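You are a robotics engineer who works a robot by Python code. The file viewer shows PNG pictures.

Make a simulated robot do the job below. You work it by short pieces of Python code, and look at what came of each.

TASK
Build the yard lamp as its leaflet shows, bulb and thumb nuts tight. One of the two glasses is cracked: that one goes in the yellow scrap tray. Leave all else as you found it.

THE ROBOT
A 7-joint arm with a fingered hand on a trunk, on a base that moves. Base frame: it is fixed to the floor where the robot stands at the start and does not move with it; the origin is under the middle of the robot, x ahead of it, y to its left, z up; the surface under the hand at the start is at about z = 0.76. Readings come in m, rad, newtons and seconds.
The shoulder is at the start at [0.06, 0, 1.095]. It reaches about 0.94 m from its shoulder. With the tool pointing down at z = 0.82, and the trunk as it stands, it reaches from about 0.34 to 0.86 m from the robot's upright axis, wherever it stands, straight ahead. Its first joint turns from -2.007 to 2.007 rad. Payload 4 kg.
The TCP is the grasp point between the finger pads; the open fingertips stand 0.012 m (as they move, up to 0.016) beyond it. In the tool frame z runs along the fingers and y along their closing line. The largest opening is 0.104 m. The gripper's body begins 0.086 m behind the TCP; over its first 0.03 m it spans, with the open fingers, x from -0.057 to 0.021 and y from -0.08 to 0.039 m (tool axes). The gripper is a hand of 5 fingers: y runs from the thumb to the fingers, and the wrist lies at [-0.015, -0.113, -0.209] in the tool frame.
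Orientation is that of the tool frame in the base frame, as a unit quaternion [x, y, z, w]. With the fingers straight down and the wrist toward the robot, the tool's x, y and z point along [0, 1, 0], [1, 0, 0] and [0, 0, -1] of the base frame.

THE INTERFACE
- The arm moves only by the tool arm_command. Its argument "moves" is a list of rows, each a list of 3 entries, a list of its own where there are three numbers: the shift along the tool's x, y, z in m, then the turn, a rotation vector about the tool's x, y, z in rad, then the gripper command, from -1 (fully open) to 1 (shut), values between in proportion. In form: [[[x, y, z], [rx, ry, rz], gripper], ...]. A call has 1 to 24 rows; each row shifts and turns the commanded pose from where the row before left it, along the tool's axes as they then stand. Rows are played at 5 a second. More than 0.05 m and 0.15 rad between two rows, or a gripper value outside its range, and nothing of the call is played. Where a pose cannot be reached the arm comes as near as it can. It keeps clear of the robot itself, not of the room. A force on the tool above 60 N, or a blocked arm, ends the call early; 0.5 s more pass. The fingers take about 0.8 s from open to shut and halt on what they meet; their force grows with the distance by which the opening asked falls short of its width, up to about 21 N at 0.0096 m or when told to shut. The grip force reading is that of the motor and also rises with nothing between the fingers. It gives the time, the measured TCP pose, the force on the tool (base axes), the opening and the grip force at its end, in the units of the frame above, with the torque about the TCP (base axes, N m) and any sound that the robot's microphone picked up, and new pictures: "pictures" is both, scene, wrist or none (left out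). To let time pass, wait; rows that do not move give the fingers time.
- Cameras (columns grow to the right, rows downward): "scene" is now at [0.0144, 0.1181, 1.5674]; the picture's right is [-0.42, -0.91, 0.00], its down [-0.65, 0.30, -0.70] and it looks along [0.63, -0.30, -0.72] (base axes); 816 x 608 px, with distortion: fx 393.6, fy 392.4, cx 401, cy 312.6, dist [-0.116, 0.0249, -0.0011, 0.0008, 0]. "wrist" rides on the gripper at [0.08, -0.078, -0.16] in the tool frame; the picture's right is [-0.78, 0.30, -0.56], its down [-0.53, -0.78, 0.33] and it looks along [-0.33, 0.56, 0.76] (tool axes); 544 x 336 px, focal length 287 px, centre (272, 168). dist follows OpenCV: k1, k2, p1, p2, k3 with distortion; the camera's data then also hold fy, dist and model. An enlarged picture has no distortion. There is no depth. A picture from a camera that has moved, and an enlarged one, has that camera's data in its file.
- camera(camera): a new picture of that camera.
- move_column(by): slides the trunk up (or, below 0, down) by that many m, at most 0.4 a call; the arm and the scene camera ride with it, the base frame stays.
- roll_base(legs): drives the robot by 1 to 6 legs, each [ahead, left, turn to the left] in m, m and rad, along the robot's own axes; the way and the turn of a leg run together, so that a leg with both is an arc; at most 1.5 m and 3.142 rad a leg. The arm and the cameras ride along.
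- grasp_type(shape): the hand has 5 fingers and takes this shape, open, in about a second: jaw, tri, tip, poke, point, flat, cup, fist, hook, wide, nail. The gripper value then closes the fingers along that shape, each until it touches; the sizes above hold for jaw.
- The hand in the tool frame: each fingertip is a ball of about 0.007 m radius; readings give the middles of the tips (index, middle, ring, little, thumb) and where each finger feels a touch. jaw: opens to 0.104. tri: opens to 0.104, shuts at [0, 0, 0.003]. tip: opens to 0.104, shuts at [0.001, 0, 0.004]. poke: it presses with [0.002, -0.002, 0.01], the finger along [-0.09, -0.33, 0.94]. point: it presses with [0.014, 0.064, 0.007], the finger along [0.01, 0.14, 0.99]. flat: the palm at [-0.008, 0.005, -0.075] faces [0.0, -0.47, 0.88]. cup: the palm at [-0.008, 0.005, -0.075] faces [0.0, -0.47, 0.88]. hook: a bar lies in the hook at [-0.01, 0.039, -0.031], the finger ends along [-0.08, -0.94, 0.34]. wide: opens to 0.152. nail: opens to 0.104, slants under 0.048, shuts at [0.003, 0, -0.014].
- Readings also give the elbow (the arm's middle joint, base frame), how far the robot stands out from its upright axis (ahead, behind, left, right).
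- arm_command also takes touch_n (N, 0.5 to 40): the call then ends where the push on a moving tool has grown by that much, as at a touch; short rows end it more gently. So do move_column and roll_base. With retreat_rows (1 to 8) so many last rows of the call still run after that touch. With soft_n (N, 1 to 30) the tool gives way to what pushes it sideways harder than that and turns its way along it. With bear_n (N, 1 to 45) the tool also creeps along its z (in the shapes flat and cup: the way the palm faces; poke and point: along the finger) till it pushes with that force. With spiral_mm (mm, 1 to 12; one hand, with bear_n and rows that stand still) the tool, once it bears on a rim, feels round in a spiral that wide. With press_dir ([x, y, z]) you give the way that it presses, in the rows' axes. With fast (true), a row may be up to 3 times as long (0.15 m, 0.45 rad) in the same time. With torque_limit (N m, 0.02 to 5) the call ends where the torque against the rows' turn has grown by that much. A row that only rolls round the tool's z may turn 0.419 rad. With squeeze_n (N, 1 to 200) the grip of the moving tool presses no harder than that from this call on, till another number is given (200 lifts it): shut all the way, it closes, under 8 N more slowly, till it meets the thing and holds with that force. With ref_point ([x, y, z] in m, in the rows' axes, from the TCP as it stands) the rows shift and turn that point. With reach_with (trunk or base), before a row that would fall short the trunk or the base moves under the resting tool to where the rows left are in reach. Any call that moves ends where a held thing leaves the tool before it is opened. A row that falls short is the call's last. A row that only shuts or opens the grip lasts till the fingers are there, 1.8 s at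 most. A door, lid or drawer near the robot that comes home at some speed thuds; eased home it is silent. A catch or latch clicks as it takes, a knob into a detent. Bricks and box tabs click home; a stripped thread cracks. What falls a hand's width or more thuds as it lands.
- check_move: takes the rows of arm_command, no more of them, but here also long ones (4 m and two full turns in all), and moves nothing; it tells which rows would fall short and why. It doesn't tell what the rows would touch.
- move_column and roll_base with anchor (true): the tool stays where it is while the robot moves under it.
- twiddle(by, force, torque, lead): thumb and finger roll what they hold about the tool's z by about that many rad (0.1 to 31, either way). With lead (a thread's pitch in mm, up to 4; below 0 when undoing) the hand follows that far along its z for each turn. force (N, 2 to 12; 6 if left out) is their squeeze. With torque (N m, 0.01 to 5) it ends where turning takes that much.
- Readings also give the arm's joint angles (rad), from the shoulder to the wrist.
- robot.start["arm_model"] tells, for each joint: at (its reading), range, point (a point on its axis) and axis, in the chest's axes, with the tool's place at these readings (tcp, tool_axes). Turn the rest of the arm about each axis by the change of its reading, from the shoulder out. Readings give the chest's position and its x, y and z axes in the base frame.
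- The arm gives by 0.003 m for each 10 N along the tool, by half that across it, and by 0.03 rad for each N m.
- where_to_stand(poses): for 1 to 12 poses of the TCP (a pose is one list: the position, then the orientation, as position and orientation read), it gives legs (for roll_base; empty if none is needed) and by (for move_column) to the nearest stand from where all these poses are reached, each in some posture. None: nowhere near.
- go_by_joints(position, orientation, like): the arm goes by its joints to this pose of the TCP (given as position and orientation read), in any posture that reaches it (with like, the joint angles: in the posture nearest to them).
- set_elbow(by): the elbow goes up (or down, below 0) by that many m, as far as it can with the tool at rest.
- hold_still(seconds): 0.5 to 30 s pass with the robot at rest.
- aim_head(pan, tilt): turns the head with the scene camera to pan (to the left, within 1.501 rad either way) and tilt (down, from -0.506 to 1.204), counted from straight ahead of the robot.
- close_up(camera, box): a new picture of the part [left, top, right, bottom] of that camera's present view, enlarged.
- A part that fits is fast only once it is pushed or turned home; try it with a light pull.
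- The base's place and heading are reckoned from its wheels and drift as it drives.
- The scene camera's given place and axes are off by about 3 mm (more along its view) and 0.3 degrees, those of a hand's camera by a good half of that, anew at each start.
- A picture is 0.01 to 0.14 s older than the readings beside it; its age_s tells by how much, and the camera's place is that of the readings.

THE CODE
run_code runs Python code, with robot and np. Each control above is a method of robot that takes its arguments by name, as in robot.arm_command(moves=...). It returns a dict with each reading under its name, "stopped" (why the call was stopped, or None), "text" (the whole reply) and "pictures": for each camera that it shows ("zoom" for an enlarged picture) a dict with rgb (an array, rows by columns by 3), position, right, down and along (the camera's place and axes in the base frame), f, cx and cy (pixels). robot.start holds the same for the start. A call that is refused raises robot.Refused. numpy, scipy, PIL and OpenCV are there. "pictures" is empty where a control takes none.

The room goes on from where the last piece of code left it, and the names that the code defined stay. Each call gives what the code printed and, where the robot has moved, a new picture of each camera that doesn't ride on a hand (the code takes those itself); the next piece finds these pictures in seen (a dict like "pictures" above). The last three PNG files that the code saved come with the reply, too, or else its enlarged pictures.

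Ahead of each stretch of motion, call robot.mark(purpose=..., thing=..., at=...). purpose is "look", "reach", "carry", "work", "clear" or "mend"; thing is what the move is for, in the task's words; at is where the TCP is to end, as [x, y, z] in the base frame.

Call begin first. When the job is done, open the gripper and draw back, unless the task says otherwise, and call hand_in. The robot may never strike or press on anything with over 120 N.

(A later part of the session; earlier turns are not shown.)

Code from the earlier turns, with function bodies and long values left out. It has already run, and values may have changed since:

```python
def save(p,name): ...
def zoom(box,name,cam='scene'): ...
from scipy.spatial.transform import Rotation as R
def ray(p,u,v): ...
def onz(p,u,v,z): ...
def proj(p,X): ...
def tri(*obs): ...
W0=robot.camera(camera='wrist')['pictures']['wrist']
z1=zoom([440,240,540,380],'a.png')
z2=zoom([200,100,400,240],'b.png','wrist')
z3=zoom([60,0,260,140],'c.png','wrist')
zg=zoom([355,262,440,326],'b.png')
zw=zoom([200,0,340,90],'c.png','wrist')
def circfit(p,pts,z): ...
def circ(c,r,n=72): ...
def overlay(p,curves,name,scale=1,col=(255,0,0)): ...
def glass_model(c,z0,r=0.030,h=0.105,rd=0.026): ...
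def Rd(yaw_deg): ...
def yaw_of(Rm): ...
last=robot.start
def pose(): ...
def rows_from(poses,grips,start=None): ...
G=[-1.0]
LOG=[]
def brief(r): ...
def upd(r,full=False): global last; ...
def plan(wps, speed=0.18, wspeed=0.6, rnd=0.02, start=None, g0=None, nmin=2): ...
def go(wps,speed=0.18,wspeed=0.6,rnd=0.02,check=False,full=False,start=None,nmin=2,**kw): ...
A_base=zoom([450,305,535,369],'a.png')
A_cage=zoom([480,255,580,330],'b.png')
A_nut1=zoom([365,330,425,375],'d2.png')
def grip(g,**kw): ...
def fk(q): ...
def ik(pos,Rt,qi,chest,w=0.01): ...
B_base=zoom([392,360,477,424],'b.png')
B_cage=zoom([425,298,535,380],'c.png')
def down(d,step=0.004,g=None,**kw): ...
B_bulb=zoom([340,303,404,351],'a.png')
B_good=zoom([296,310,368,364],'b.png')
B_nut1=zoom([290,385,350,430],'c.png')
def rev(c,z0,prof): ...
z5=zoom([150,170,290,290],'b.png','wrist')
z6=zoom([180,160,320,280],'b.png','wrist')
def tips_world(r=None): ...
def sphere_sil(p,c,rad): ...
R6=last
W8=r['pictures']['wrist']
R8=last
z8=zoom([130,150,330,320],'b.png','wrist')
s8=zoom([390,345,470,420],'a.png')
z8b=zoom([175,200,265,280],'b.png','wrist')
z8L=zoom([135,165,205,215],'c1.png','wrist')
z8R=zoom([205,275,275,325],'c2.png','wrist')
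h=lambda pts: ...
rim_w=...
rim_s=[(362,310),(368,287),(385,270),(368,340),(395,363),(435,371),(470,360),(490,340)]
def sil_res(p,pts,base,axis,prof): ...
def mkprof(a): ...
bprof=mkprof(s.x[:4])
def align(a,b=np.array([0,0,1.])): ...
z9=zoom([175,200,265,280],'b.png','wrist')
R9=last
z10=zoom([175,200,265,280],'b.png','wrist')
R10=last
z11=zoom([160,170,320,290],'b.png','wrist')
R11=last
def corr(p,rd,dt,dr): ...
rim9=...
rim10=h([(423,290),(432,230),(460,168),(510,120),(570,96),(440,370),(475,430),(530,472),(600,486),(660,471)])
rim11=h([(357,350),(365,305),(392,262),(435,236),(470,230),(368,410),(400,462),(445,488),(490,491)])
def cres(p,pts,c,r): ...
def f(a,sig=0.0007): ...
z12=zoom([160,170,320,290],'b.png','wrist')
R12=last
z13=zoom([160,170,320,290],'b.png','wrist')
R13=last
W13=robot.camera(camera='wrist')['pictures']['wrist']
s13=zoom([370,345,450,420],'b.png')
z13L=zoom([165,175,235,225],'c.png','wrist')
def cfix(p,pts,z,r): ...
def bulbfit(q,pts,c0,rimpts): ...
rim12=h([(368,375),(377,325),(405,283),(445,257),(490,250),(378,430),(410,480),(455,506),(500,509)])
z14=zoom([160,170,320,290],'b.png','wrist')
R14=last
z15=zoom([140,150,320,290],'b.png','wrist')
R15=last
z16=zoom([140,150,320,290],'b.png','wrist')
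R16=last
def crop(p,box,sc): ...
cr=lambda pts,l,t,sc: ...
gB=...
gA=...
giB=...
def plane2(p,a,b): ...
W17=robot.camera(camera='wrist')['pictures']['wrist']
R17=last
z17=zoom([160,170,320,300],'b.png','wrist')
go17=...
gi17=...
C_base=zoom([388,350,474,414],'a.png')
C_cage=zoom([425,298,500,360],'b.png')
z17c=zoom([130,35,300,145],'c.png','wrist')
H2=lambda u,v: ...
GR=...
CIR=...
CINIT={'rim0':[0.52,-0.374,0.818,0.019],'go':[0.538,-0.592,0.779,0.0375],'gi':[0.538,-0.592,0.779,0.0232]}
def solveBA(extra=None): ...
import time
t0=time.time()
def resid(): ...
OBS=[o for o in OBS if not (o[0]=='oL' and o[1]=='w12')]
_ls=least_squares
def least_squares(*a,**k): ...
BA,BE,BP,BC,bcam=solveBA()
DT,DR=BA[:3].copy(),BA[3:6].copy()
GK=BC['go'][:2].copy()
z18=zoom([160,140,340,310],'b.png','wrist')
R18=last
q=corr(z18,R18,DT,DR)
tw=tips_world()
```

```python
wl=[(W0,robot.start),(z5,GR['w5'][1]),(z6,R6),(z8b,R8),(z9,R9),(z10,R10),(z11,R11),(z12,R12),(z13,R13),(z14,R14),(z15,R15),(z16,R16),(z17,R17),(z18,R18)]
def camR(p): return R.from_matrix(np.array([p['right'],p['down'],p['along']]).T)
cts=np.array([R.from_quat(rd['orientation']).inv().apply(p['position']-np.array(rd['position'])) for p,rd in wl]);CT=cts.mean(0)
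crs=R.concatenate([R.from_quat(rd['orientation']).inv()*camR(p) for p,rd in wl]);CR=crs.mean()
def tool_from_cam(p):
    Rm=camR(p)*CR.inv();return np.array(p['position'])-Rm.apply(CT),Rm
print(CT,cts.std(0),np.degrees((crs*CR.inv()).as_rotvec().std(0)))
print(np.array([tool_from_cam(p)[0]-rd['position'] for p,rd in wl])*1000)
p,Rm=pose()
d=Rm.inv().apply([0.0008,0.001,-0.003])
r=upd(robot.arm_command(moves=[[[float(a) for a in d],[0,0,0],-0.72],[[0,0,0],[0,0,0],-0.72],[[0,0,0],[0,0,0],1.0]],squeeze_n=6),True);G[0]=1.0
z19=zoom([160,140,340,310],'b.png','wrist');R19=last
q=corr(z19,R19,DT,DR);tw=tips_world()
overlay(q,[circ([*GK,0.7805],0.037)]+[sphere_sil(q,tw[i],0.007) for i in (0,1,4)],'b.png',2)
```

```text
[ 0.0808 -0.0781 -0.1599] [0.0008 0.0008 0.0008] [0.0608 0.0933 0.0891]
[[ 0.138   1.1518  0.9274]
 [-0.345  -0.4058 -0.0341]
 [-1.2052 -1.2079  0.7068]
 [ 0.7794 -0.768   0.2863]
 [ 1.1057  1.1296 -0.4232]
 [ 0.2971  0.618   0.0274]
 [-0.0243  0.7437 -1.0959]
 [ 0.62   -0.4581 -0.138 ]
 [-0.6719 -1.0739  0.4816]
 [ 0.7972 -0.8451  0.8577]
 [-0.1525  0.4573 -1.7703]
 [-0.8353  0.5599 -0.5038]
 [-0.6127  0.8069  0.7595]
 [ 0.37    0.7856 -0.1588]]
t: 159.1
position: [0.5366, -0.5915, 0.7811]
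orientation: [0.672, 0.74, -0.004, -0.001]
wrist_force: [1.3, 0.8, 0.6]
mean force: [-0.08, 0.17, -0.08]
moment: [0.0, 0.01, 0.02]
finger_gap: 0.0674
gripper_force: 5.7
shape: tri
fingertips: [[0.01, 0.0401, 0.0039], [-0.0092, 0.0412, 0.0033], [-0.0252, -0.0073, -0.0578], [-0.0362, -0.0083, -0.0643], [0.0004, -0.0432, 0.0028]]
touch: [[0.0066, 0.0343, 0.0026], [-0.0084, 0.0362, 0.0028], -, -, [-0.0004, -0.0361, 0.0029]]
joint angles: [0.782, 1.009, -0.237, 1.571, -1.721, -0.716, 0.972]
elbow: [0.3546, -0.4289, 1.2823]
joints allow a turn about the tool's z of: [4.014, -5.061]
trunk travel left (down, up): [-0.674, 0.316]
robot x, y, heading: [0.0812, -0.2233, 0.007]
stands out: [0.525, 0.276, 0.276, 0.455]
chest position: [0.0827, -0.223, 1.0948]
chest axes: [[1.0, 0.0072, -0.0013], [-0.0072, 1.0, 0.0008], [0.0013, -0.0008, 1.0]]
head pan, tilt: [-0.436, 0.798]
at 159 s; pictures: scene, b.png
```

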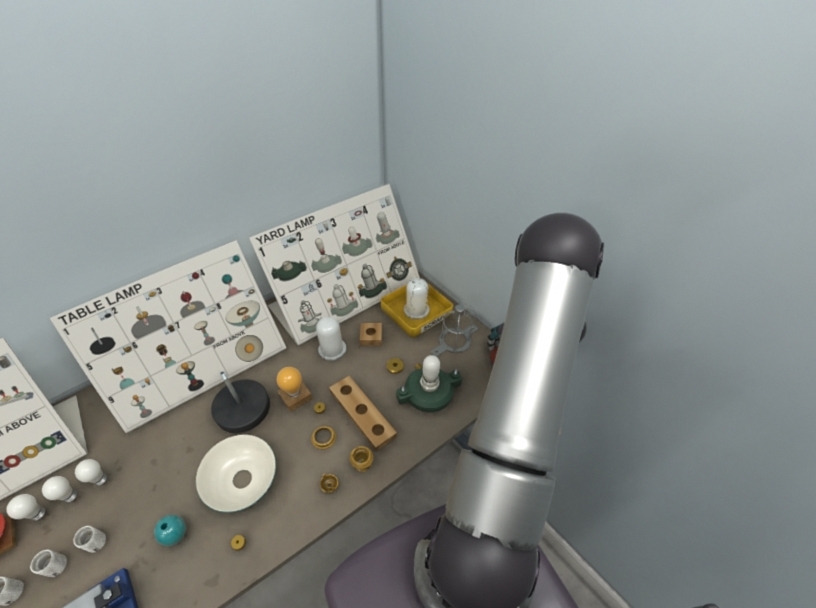

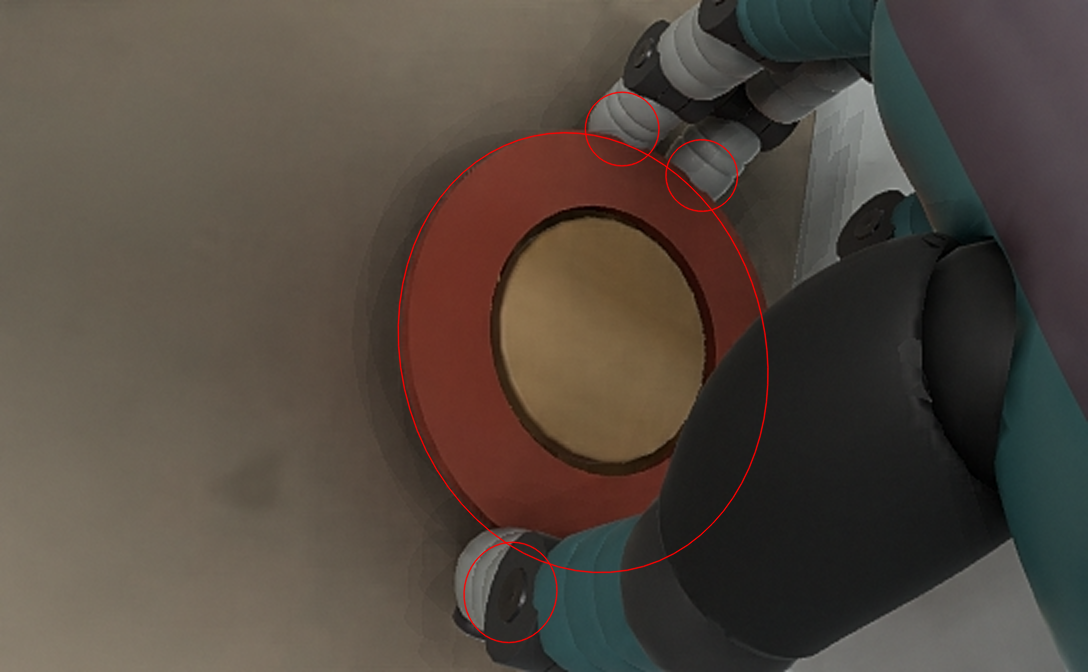

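```python
SOCK=((BP['sL']+BP['sR'])/2)[:2]
robot.mark(purpose='carry',thing='red ring over the bulb onto the base',at=[SOCK[0],SOCK[1],0.812])
p,Rm=pose()
Rg=Rd(3)*R.from_euler('y',6,degrees=True)
r=go([([p[0],p[1],0.81],Rd(5)),([0.535,-0.55,0.875],Rd(5)),([0.537,-0.45,0.918],Rg),([SOCK[0],SOCK[1]-0.005,0.918],Rg),([SOCK[0],SOCK[1],0.904],Rg)],speed=0.12,rnd=0.008,full=True)
z20=zoom([160,140,340,310],'b.png','wrist');R20=last
q=corr(z20,R20,DT,DR)
p,Rm=pose()
def circT(c,r): return p+Rm.apply(circ(c,r))
overlay(q,[circT([-0.0005,0,0.0013],0.037),circT([-0.0005,0,0.0013],0.023)]+rev(SOCK,0.7945,[bprof[3],bprof[4],bprof[9]]),'b.png',2)
s20=zoom([385,330,480,415],'a.png')
```

```text
t: 162.6
position: [0.5386, -0.3757, 0.9045]
orientation: [0.689, 0.723, 0.036, -0.037]
wrist_force: [-0.3, -0.4, -0.1]
moment: [0.02, 0.0, 0.02]
finger_gap: 0.0666
gripper_force: 6.2
shape: tri
fingertips: [[0.0087, 0.0395, 0.0039], [-0.0084, 0.04, 0.0039], [-0.0246, -0.0046, -0.0654], [-0.0376, -0.0053, -0.0713], [0.0004, -0.0432, 0.0028]]
touch: [[0.0075, 0.0347, 0.0019], [-0.0087, 0.0353, 0.0025], -, -, [-0.0004, -0.0372, 0.0028]]
joint angles: [0.461, 0.475, -0.175, 2.108, -1.658, -0.524, 1.21]
elbow: [0.2848, -0.2909, 1.4047]
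joints allow a turn about the tool's z of: [4.189, -5.411]
trunk travel left (down, up): [-0.674, 0.316]
robot x, y, heading: [0.0812, -0.2233, 0.007]
stands out: [0.527, 0.276, 0.276, 0.276]
chest position: [0.0824, -0.2217, 1.0939]
chest axes: [[1.0, 0.0071, -0.0012], [-0.0071, 1.0, 0.0], [0.0012, 0.0, 1.0]]
head pan, tilt: [-0.436, 0.798]
at 163 s; pictures: scene, b.png, a.png
```

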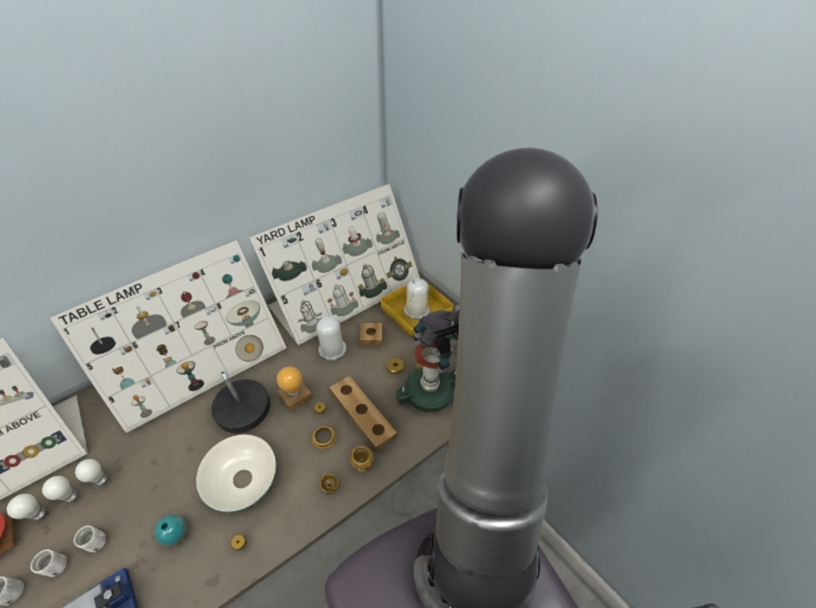

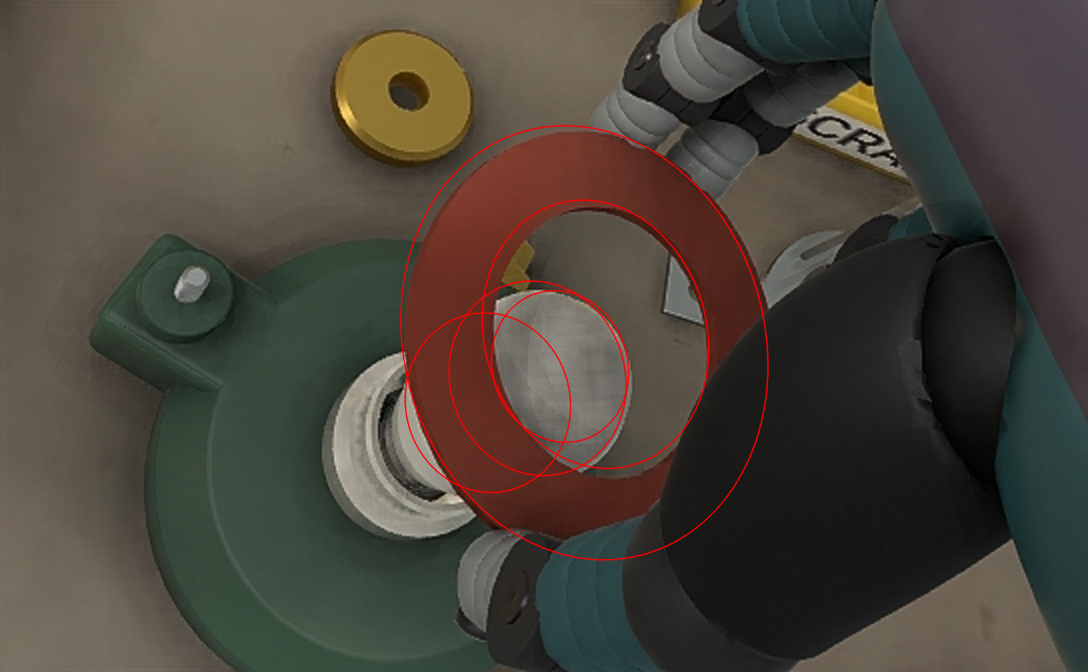

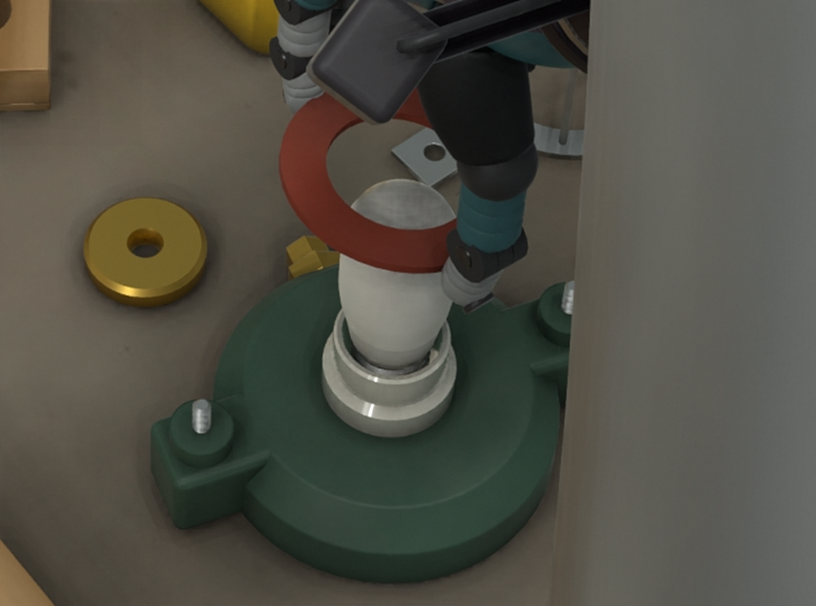

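```python
p,Rm=pose()
r=go([([p[0]+0.0002,p[1]-0.0015,0.89],Rg),([p[0]+0.0002,p[1]-0.0015,0.828],Rg)],speed=0.06,rnd=0.004)
r=down(0.033,touch_n=2.0)
z21=zoom([160,140,340,310],'b.png','wrist');R21=last
overlay(z21,[],'b.png',2)
s21=zoom([385,340,480,415],'a.png')
```

```text
t 164.7 pos [0.5361, -0.3774, 0.8282] yaw 3.2 F [-0.6, -0.2, -0.8] M [-0.02, -0.01, -0.03] gap 0.0665 gf 6.3 stop None
t: 166.8
position: [0.5376, -0.3777, 0.807]
orientation: [0.686, 0.726, 0.036, -0.038]
wrist_force: [1.7, -0.3, 1.8]
moment: [-0.02, 0.0, -0.02]
finger_gap: 0.0665
gripper_force: 5.6
shape: tri
fingertips: [[0.0087, 0.0395, 0.0039], [-0.0084, 0.04, 0.0039], [-0.0246, -0.0046, -0.0654], [-0.0376, -0.0053, -0.0713], [0.0011, -0.043, 0.0032]]
touch: [[0.0074, 0.0347, 0.0015], [-0.0096, 0.0353, 0.0024], -, -, [-0.0005, -0.0373, 0.003]]
joint angles: [0.492, 0.77, -0.143, 2.073, -1.215, -0.572, 0.714]
elbow: [0.3558, -0.3354, 1.3467]
joints allow a turn about the tool's z of: [4.189, -5.411]
trunk travel left (down, up): [-0.675, 0.315]
robot x, y, heading: [0.0812, -0.2233, 0.007]
stands out: [0.527, 0.276, 0.276, 0.276]
chest position: [0.0825, -0.2218, 1.0938]
chest axes: [[1.0, 0.0071, -0.0013], [-0.0071, 1.0, 0.0001], [0.0013, -0.0001, 1.0]]
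head pan, tilt: [-0.436, 0.798]
stopped in row 8: the force on the tool changed by as much as was asked; the commanded pose now lies on the row's line, as far along as the tool got
at 167 s; pictures: scene, b.png, a.png
```

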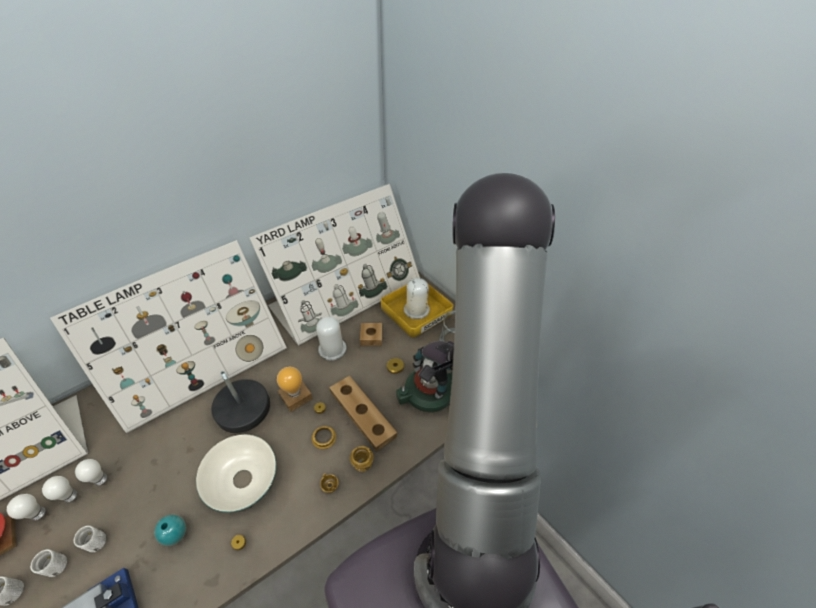

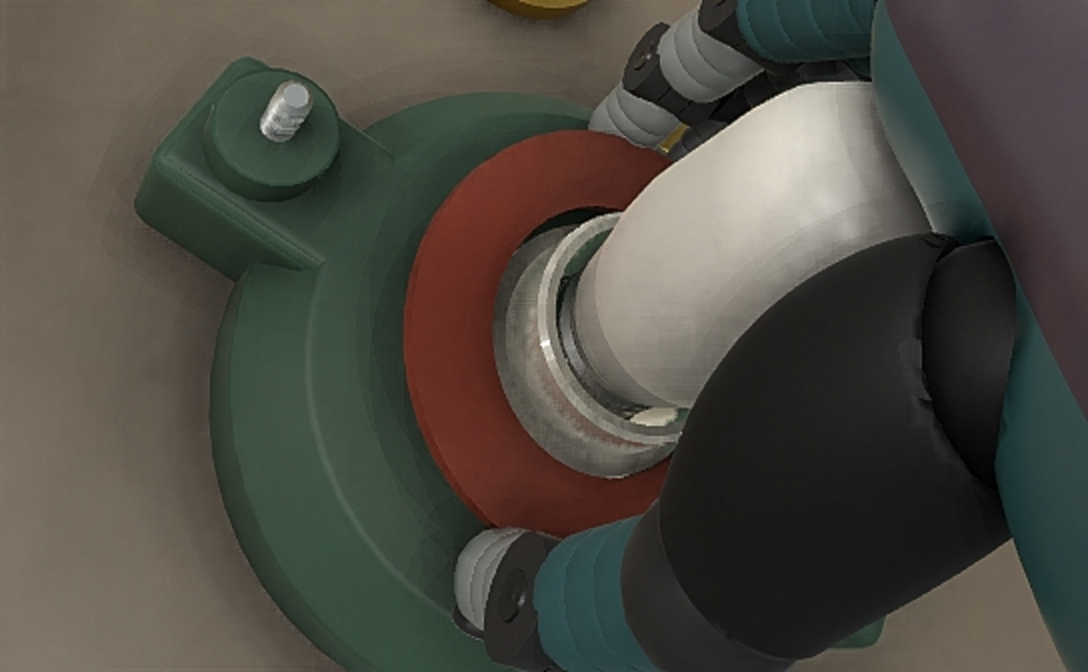

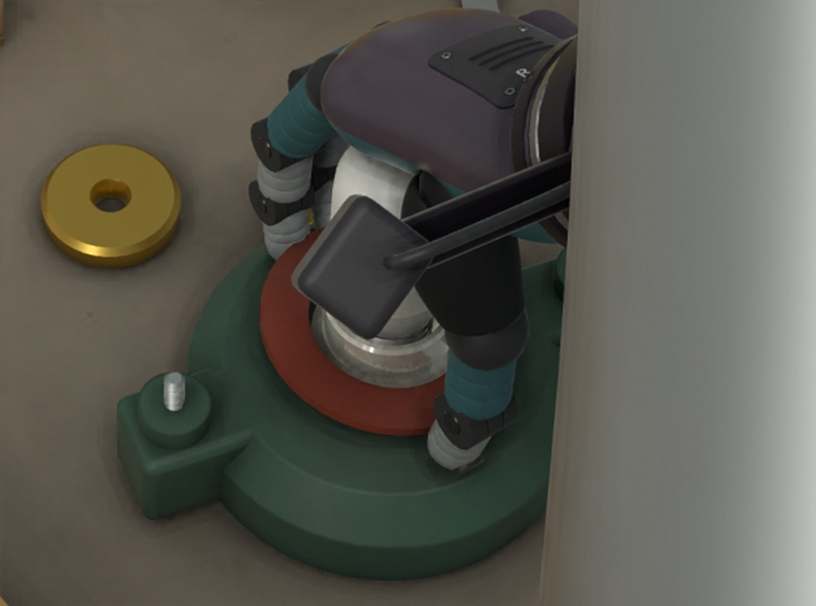

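```python
gc=circfit(bcam('s3',B_good),[(260,445),(272,490),(315,530),(395,549),(470,535),(535,492),(567,430),(560,380),(530,338),(273,393)],0.7655)[0];print(gc)
robot.mark(purpose='clear',thing='red ring',at=[SOCK[0],SOCK[1],0.915])
r=grip(-0.75)
s22=zoom([385,340,480,415],'a.png')
p,Rm=pose()
robot.mark(purpose='reach',thing='good glass',at=[gc[0],gc[1],0.832])
r=go([([p[0],p[1],0.925],Rg),([0.70,-0.25,0.935],Rd(10)),([gc[0],gc[1],0.897],Rd(10),-0.8)],speed=0.17,rnd=0.015,full=True)
W22=robot.camera(camera='wrist')['pictures']['wrist'];R22=last
z22=zoom([140,170,300,300],'b.png','wrist')
overlay(corr(z22,R22,DT,DR),glass_model(gc[:2],0.7605,0.029,0.112,0.026),'b.png',2)
s23=zoom([388,350,474,414],'c.png')
```

```text
[ 0.7556 -0.2077  0.0358]
t: 168.4
position: [0.5374, -0.3776, 0.8071]
orientation: [0.686, 0.726, 0.036, -0.039]
wrist_force: [1.3, 0.1, 1.3]
mean force: [0.8, -0.02, 1.51]
moment: [0.01, 0.04, 0.04]
finger_gap: 0.0895
gripper_force: 0.0
shape: tri
fingertips: [[0.0092, 0.0522, 0.0036], [-0.0091, 0.0529, 0.0043], [-0.025, -0.0075, -0.0554], [-0.0357, -0.0079, -0.0621], [0.0007, -0.053, 0.0031]]
joint angles: [0.494, 0.77, -0.143, 2.073, -1.216, -0.571, 0.716]
elbow: [0.3571, -0.332, 1.3485]
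joints allow a turn about the tool's z of: [4.189, -5.411]
trunk travel left (down, up): [-0.675, 0.315]
robot x, y, heading: [0.0812, -0.2233, 0.007]
stands out: [0.531, 0.276, 0.276, 0.276]
chest position: [0.0826, -0.2218, 1.0939]
chest axes: [[1.0, 0.0072, -0.0013], [-0.0072, 1.0, 0.0001], [0.0013, -0.0001, 1.0]]
head pan, tilt: [-0.436, 0.798]
t: 172.6
position: [0.7556, -0.2082, 0.8969]
orientation: [0.644, 0.765, 0.002, 0.002]
wrist_force: [-0.8, -0.7, -0.7]
moment: [-0.01, 0.01, 0.01]
finger_gap: 0.0912
gripper_force: 0.1
shape: tri
fingertips: [[0.0086, 0.0541, 0.0041], [-0.009, 0.0538, 0.004], [-0.0258, -0.0076, -0.0556], [-0.0369, -0.0089, -0.0618], [-0.0005, -0.054, 0.0032]]
joint angles: [-0.143, 0.799, -0.279, 1.536, -2.058, -0.33, 2.032]
elbow: [0.3884, -0.1854, 1.339]
joints allow a turn about the tool's z of: [0.524, -2.094]
trunk travel left (down, up): [-0.675, 0.315]
robot x, y, heading: [0.0812, -0.2233, 0.007]
stands out: [0.752, 0.276, 0.276, 0.276]
chest position: [0.0836, -0.2211, 1.0947]
chest axes: [[1.0, 0.0072, -0.0019], [-0.0072, 1.0, -0.0006], [0.0019, 0.0006, 1.0]]
head pan, tilt: [-0.436, 0.798]
at 173 s; pictures: scene, a.png, b.png, c.png
```

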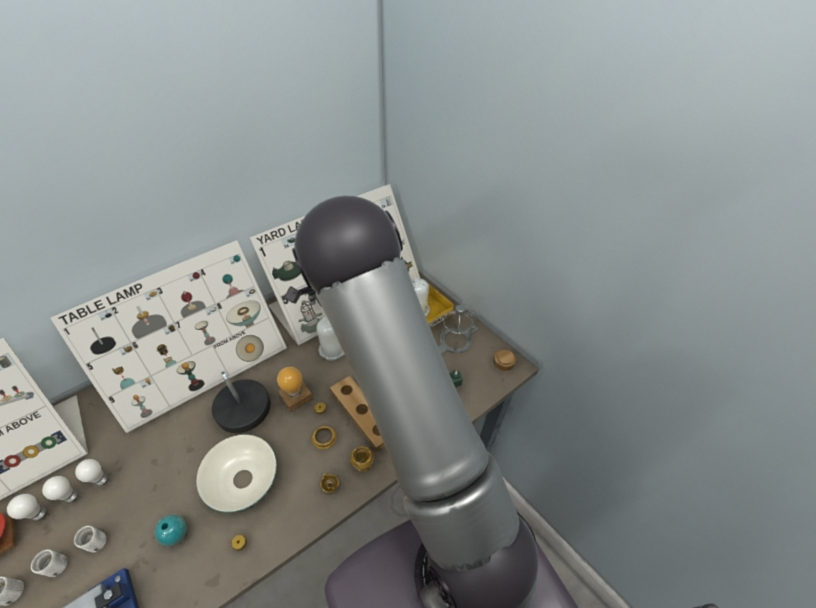

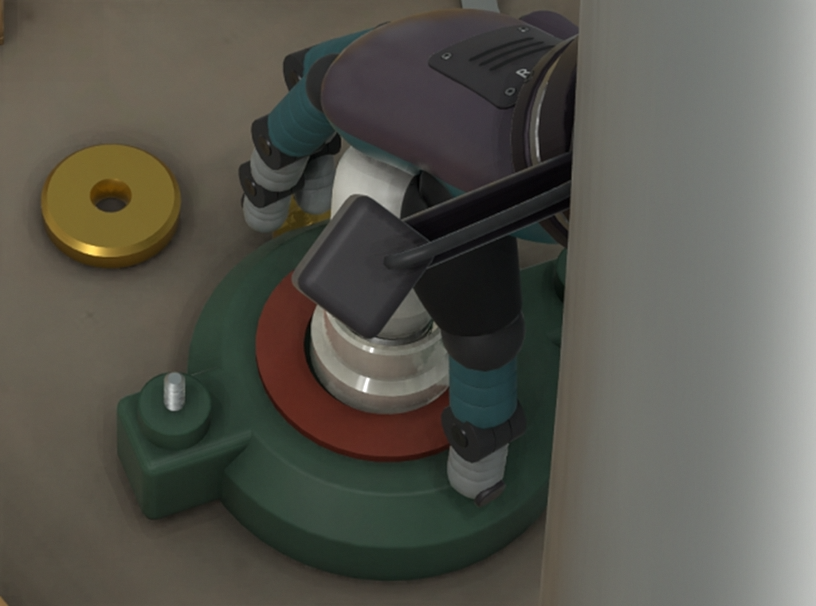

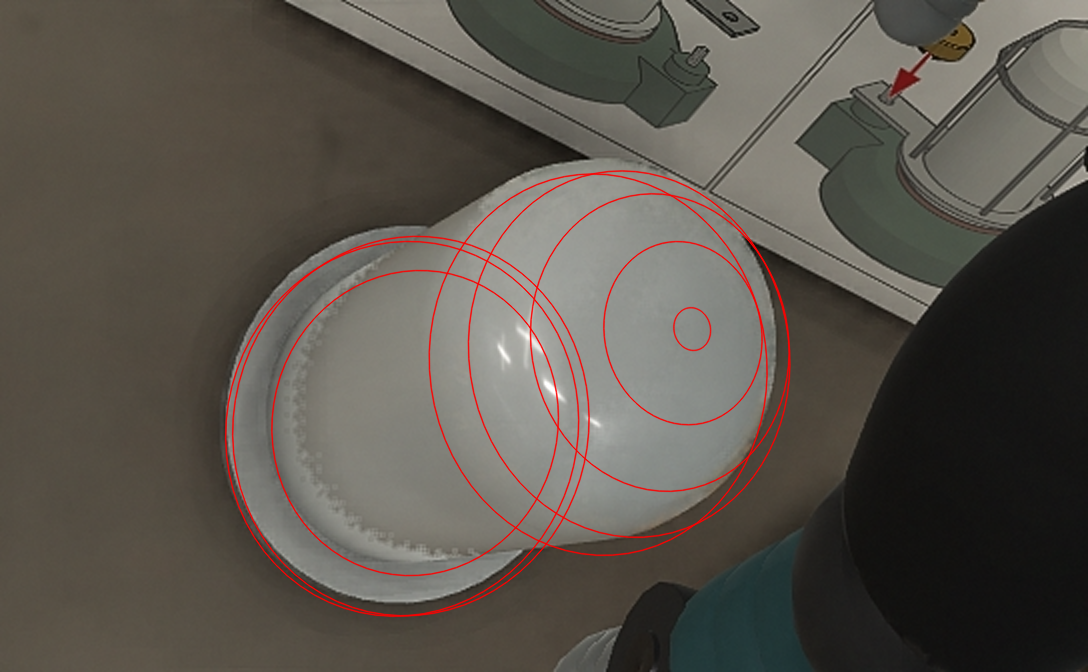

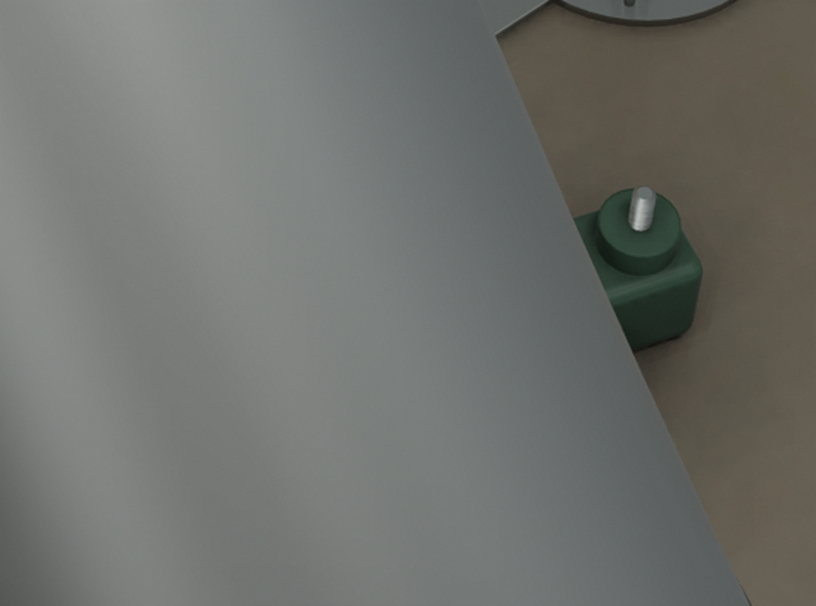

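```python
def wcam(p,rd):
    # corrected hand camera, pose averaged from the camera's own data and the TCP reading
    pc,Rc_=tool_from_cam(p);pt,Rt=np.array(rd['position']),R.from_quat(rd['orientation'])
    Rm=R.concatenate([Rc_,Rt]).mean();pm=(pc+pt)/2
    q=dict(p);Rw=R.from_rotvec(Rm.apply(DR))*Rm*CR;M=Rw.as_matrix()
    q['position']=pm+Rm.apply(CT+DT);q['right'],q['down'],q['along']=M[:,0],M[:,1],M[:,2];q['tcp']=pm;q['R']=Rm
    return q
q=wcam(z22,R22)
fl22=h([(430,227),(380,228),(310,257),(255,320),(229,410),(240,490),(280,555),(340,593),(410,602),(470,587),(520,553)])
g2=circfit(q,fl22,0.7655);print(g2,q['tcp'])
c=g2[0][:2]+(np.array(last['position'])-q['tcp'])[:2]+np.array([0.0008,0.0001])
r=go([([c[0],c[1],0.88],Rd(10),-0.75),([c[0],c[1],0.832],Rd(10),-0.45)],speed=0.08,rnd=0.006)
z23=zoom([160,160,330,300],'a.png','wrist');R23=last
r=grip(1.0,squeeze_n=12)
z24=zoom([160,160,330,300],'b.png','wrist');R24=last
overlay(wcam(z23,R23),glass_model(g2[0][:2],0.7605,0.029,0.112,0.026),'a.png',2)
overlay(wcam(z24,R24),glass_model(g2[0][:2],0.7605,0.029,0.112,0.026),'b.png',2)
```

```text
(array([ 0.7558, -0.2065,  0.0359]), np.float64(0.000291384045770636)) [ 0.7565 -0.2074  0.897 ]
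t 174.5 pos [0.7569, -0.2072, 0.8322] yaw 10.1 F [-0.6, -0.4, -0.1] M [0.0, 0.02, 0.0] gap 0.0719 gf 0.0 stop None
t: 175.9
position: [0.7565, -0.2071, 0.8325]
orientation: [0.642, 0.767, 0.0, -0.003]
wrist_force: [1.0, 0.3, -0.4]
mean force: [0.21, 0.25, -0.13]
moment: [-0.04, 0.02, 0.04]
finger_gap: 0.0582
gripper_force: 4.5
shape: tri
fingertips: [[0.0072, 0.0296, 0.0031], [-0.0083, 0.0314, 0.0039], [-0.0251, -0.0069, -0.0553], [-0.0372, -0.0071, -0.0621], [-0.0001, -0.0412, 0.0041]]
touch: [[0.007, 0.0242, 0.0036], -, -, -, -]
joint angles: [0.002, 0.918, -0.073, 1.515, -1.941, -0.194, 1.812]
elbow: [0.4187, -0.2209, 1.3115]
joints allow a turn about the tool's z of: [0.698, -1.92]
trunk travel left (down, up): [-0.675, 0.315]
robot x, y, heading: [0.0812, -0.2233, 0.007]
stands out: [0.743, 0.276, 0.276, 0.276]
chest position: [0.0838, -0.2212, 1.0951]
chest axes: [[1.0, 0.0072, -0.0021], [-0.0072, 1.0, -0.0006], [0.002, 0.0006, 1.0]]
head pan, tilt: [-0.436, 0.798]
at 176 s; pictures: scene, a.png, b.png
```

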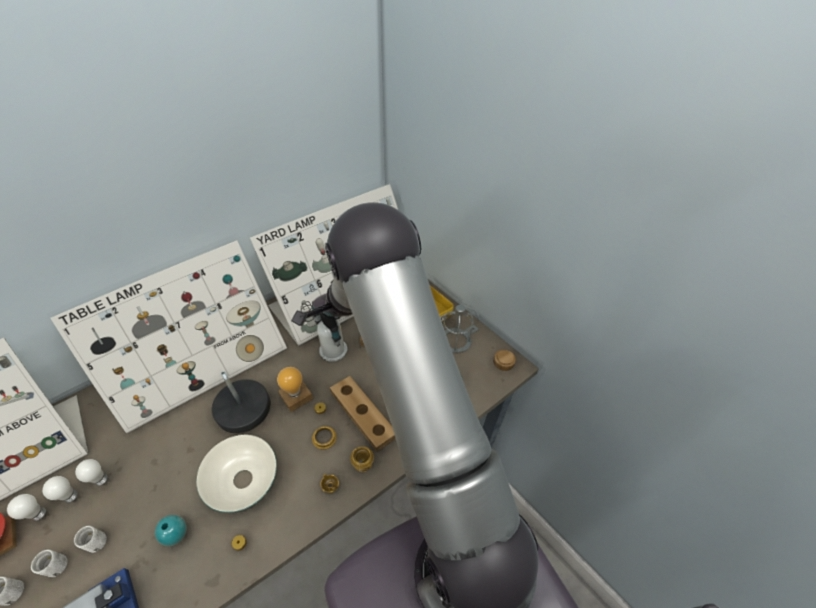

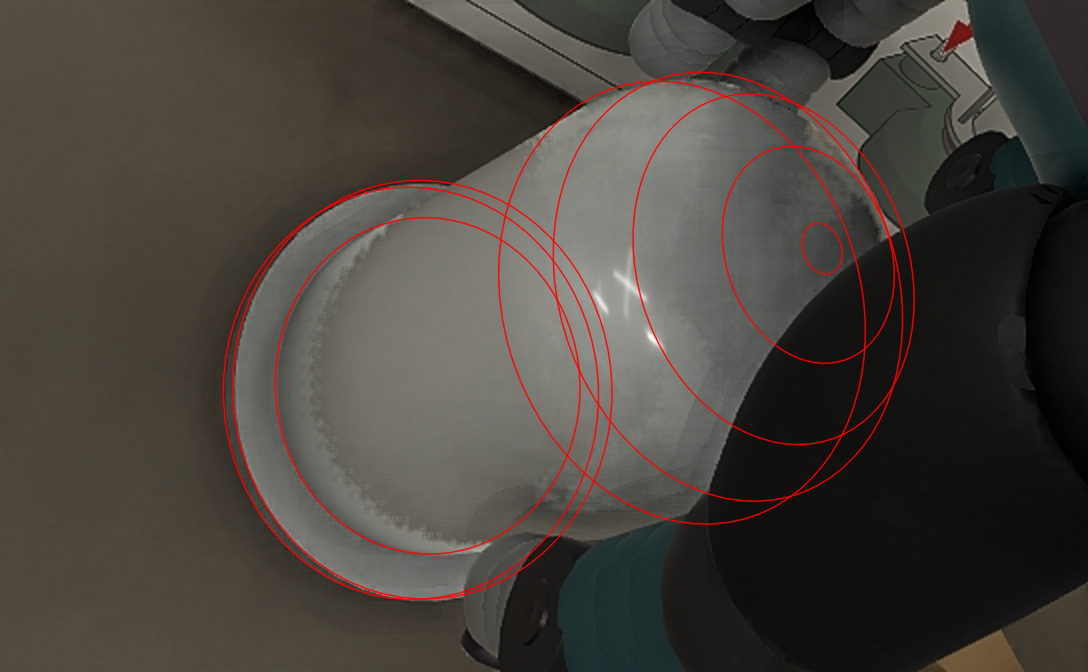

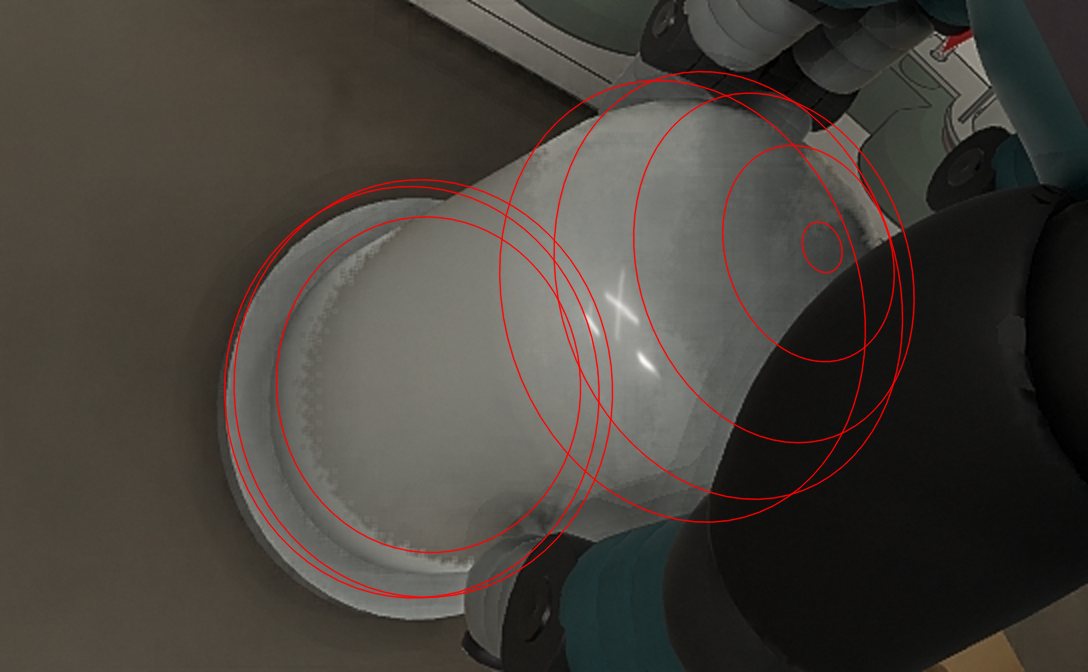

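```python
r=upd(robot.arm_command(moves=[[[0,0,0],[0,0,0],1.0]]*3),True)
z25=zoom([160,160,330,300],'b.png','wrist');R25=last
overlay(wcam(z25,R25),glass_model(g2[0][:2],0.7605,0.029,0.112,0.026),'b.png',2)
```

```text
t: 176.9
position: [0.7566, -0.2071, 0.8321]
orientation: [0.642, 0.767, 0.001, -0.002]
wrist_force: [0.1, -0.3, -0.3]
mean force: [0.03, -0.1, -0.08]
moment: [-0.02, -0.03, -0.04]
finger_gap: 0.0497
gripper_force: 12.3
shape: tri
fingertips: [[0.0087, 0.0273, 0.004], [-0.0068, 0.0277, 0.0043], [-0.0251, -0.0066, -0.0626], [-0.0362, -0.0071, -0.0677], [0.0002, -0.0395, 0.0036]]
touch: [[0.0084, 0.0228, 0.0046], [-0.0077, 0.0232, 0.0042], -, -, [-0.0015, -0.0343, 0.0028]]
joint angles: [0.003, 0.918, -0.07, 1.515, -1.939, -0.192, 1.808]
elbow: [0.4187, -0.2209, 1.3115]
joints allow a turn about the tool's z of: [0.698, -1.92]
trunk travel left (down, up): [-0.675, 0.315]
robot x, y, heading: [0.0812, -0.2233, 0.007]
stands out: [0.741, 0.276, 0.276, 0.276]
chest position: [0.0838, -0.2212, 1.0951]
chest axes: [[1.0, 0.0072, -0.0021], [-0.0072, 1.0, -0.0006], [0.0021, 0.0006, 1.0]]
head pan, tilt: [-0.436, 0.798]
at 177 s; pictures: scene, b.png
```

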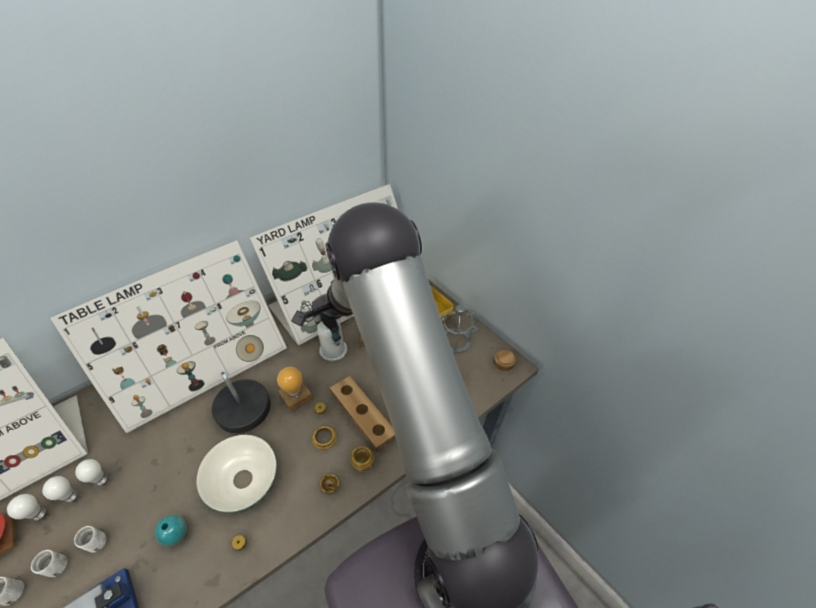

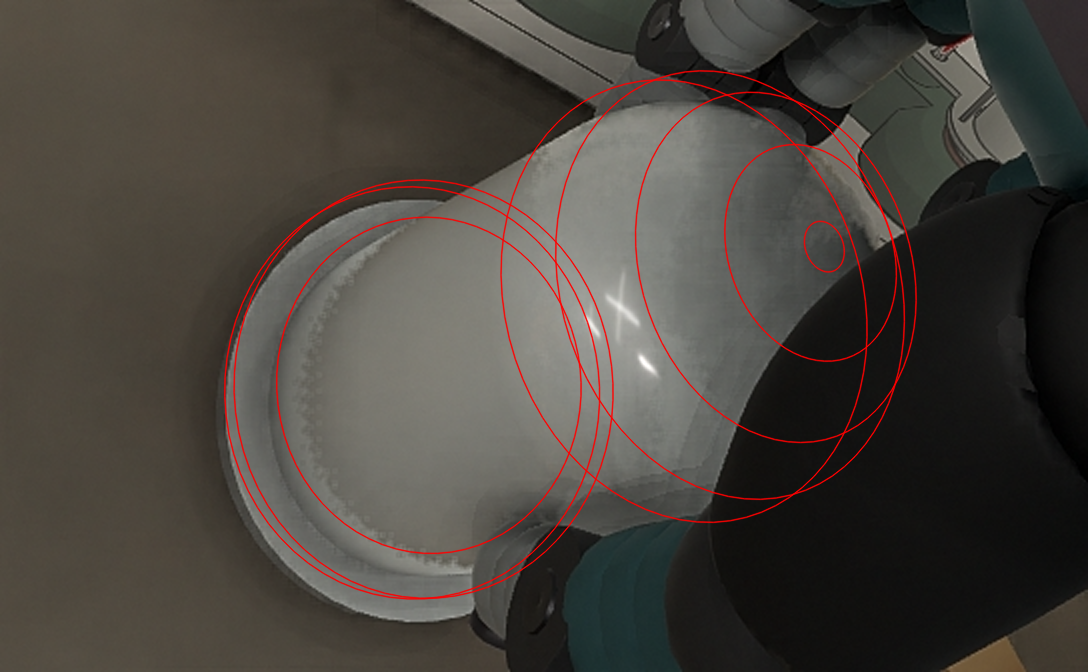

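```python
robot.mark(purpose='carry',thing='good glass over the bulb onto the ring',at=[SOCK[0]+0.005,SOCK[1],0.865])
p,Rm=pose()
tg=SOCK+Rd(10).apply([0,0.005,0])[:2]
r=go([([p[0],p[1],0.90],Rd(10)),([0.68,-0.27,0.98],Rd(10)),([tg[0]+0.01,tg[1]+0.008,0.985],Rd(10)),([tg[0],tg[1],0.970],Rd(10))],speed=0.16,rnd=0.015,full=True)
z26=zoom([120,160,330,310],'b.png','wrist');R26=last
q=wcam(z26,R26);overlay(q,[circ([*SOCK,0.793],0.037),BP['sL'][None]],'b.png',2)
s26=zoom([385,320,480,415],'a.png')
```

```text
t: 181.0
position: [0.5417, -0.3764, 0.9717]
orientation: [0.645, 0.764, -0.003, 0.002]
wrist_force: [-0.6, 0.2, -1.3]
moment: [0.03, -0.05, -0.03]
finger_gap: 0.0488
gripper_force: 12.0
shape: tri
fingertips: [[0.0087, 0.0273, 0.004], [-0.0075, 0.0273, 0.0047], [-0.025, -0.0052, -0.066], [-0.037, -0.0062, -0.0708], [0.0007, -0.039, 0.0024]]
touch: [[0.008, 0.0226, 0.0038], [-0.0081, 0.0227, 0.0037], -, -, [-0.0001, -0.0343, 0.0031]]
joint angles: [0.241, 0.307, -0.391, 2.075, -1.976, -0.586, 1.44]
elbow: [0.2424, -0.2449, 1.427]
joints allow a turn about the tool's z of: [0.524, -5.411]
trunk travel left (down, up): [-0.675, 0.315]
robot x, y, heading: [0.0812, -0.2233, 0.007]
stands out: [0.524, 0.276, 0.276, 0.276]
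chest position: [0.0833, -0.2233, 1.0942]
chest axes: [[1.0, 0.0072, -0.0011], [-0.0072, 1.0, -0.0001], [0.0011, 0.0001, 1.0]]
head pan, tilt: [-0.436, 0.798]
at 181 s; pictures: scene, b.png, a.png
```

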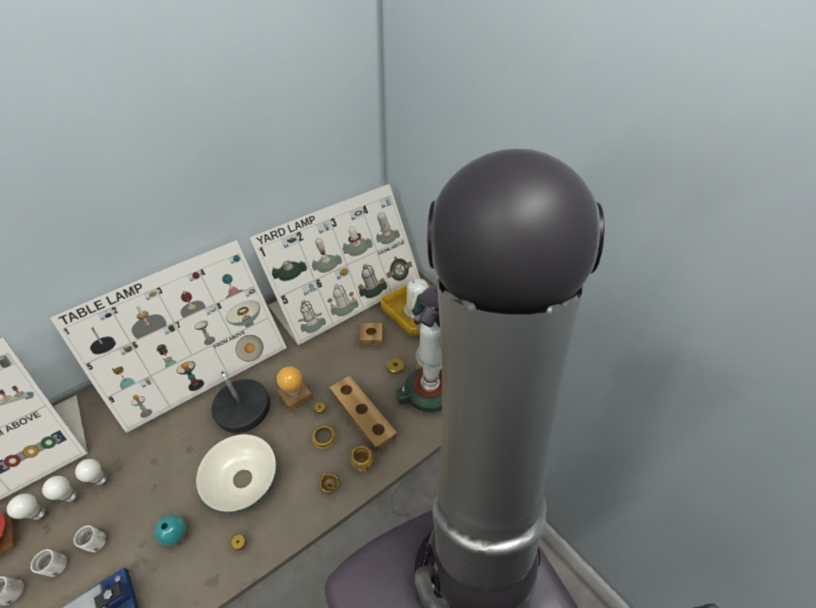

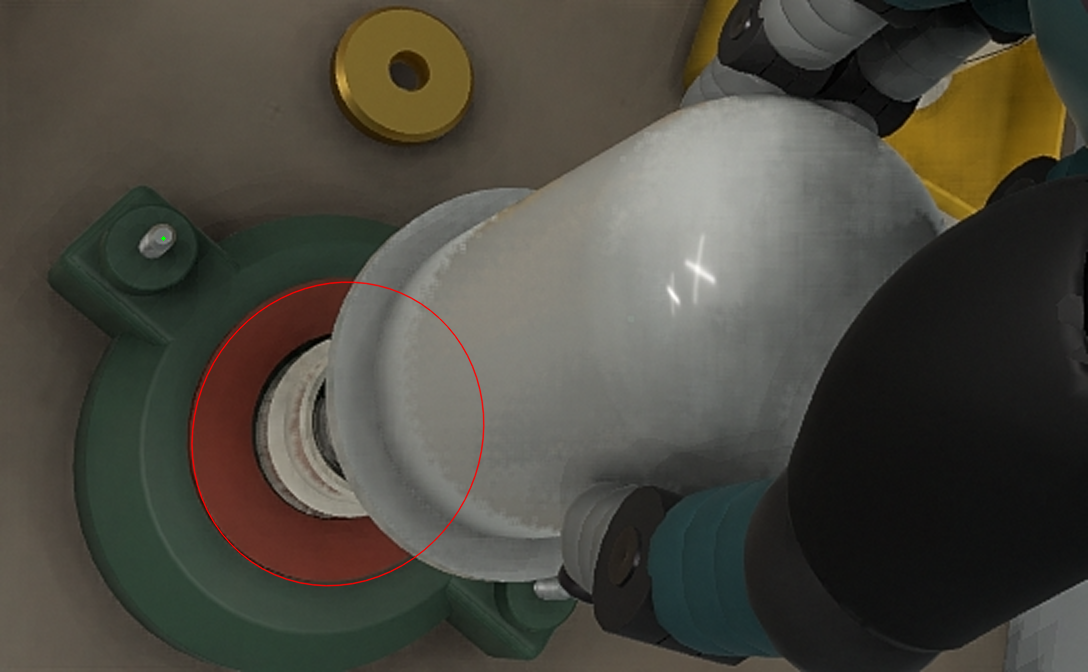

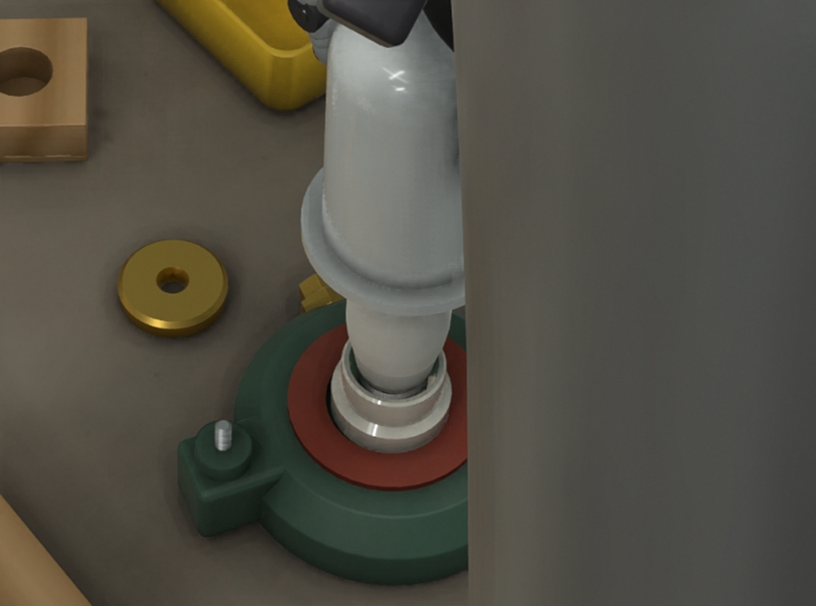

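```python
q=wcam(z26,R26);print(q['tcp'])
zf=q['tcp'][2]-(0.8322-0.7655)
fl26=h([(530,189),(480,190),(420,214),(368,265),(340,330),(334,400),(352,475),(400,538),(455,571),(510,580),(555,574)])
print('flange w',circfit(q,fl26,zf),zf)
qs=bcam('s17',s26)
print('flange s (bottom edge)',circfit(qs,[(304,245),(318,278),(350,303),(400,315),(440,312),(464,304)],zf-0.005))
print('flange s (top edge)',circfit(qs,[(322,170),(306,195),(302,220),(312,256),(345,291),(400,308),(440,304)],zf))
print('ring s',circfit(qs,[(288,400),(297,362),(320,336),(295,438),(330,472),(390,486),(440,478),(465,460)],0.793))
print('ring w',circfit(q,h([(192,430),(205,365),(250,308),(310,283),(200,490),(245,555),(320,583),(380,573)]),0.793))
print('stud',onz(q,*H2(163,236),0.812),onz(qs,224,426,0.812),BP['sL'])
# base's top height: socket foot
qb=bcam('s17',C_base)
for z in (0.787,0.79,0.793): print(z,circfit(qb,[(309,322),(325,358),(355,383),(395,392),(435,384),(465,360),(481,325)],z))
```

```text
[ 0.5408 -0.3766  0.9715]
flange w (array([ 0.5357, -0.3766,  0.0357]), np.float64(0.0001532155705259025)) 0.9047807271333004
flange s (bottom edge) (array([ 0.5334, -0.3747,  0.0341]), np.float64(0.0005075483997842994))
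flange s (top edge) (array([ 0.5339, -0.3759,  0.0352]), np.float64(0.00045543925176916994))
ring s (array([ 0.538 , -0.377 ,  0.0371]), np.float64(0.0008057565198489672))
ring w (array([ 0.5386, -0.3777,  0.0375]), np.float64(0.0006735168111807466))
stud [ 0.5425 -0.3125  0.812 ] [ 0.5416 -0.3126  0.812 ] [ 0.5423 -0.3127  0.8119]
0.787 (array([ 0.5398, -0.3797,  0.0215]), np.float64(0.00043031676316556897))
0.79 (array([ 0.5381, -0.3787,  0.0214]), np.float64(0.00042864827786182405))
0.793 (array([ 0.5364, -0.3776,  0.0213]), np.float64(0.00042697979253176685))
at 181 s; pictures: none, as the robot has not moved
```

```python
p,Rm=pose()
r=go([([p[0]+0.0022,p[1]-0.0016,0.955],Rd(10)),([p[0]+0.0022,p[1]-0.0016,0.876],Rd(10))],speed=0.06,rnd=0.004,full=True)
z27=zoom([120,160,330,310],'b.png','wrist');R27=last
q=wcam(z27,R27);overlay(q,[circ([*SOCK,0.7935],0.037),circ([*SOCK,q['tcp'][2]-0.0667],0.0358),BP['sL'][None]],'b.png',2)
s27=zoom([385,340,470,415],'a.png')
```

```text
t: 183.6
position: [0.5443, -0.3785, 0.8735]
orientation: [0.642, 0.766, 0.002, -0.001]
wrist_force: [0.0, 0.3, -1.7]
moment: [0.03, 0.01, -0.01]
finger_gap: 0.0483
gripper_force: 12.2
shape: tri
fingertips: [[0.0087, 0.0273, 0.004], [-0.0083, 0.0281, 0.0046], [-0.025, -0.0052, -0.066], [-0.037, -0.0062, -0.0708], [0.0007, -0.039, 0.0024]]
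touch: [[0.0088, 0.0229, 0.004], [-0.0077, 0.0233, 0.0051], -, -, [0.0, -0.0342, 0.0026]]
joint angles: [0.379, 0.565, -0.244, 2.094, -1.501, -0.543, 0.92]
elbow: [0.3183, -0.2885, 1.3888]
joints allow a turn about the tool's z of: [4.363, -5.411]
trunk travel left (down, up): [-0.675, 0.315]
robot x, y, heading: [0.0812, -0.2233, 0.007]
stands out: [0.527, 0.276, 0.276, 0.276]
chest position: [0.0836, -0.2235, 1.0947]
chest axes: [[1.0, 0.0072, -0.0013], [-0.0072, 1.0, 0.0], [0.0013, 0.0, 1.0]]
head pan, tilt: [-0.436, 0.798]
at 184 s; pictures: scene, b.png, a.png
```

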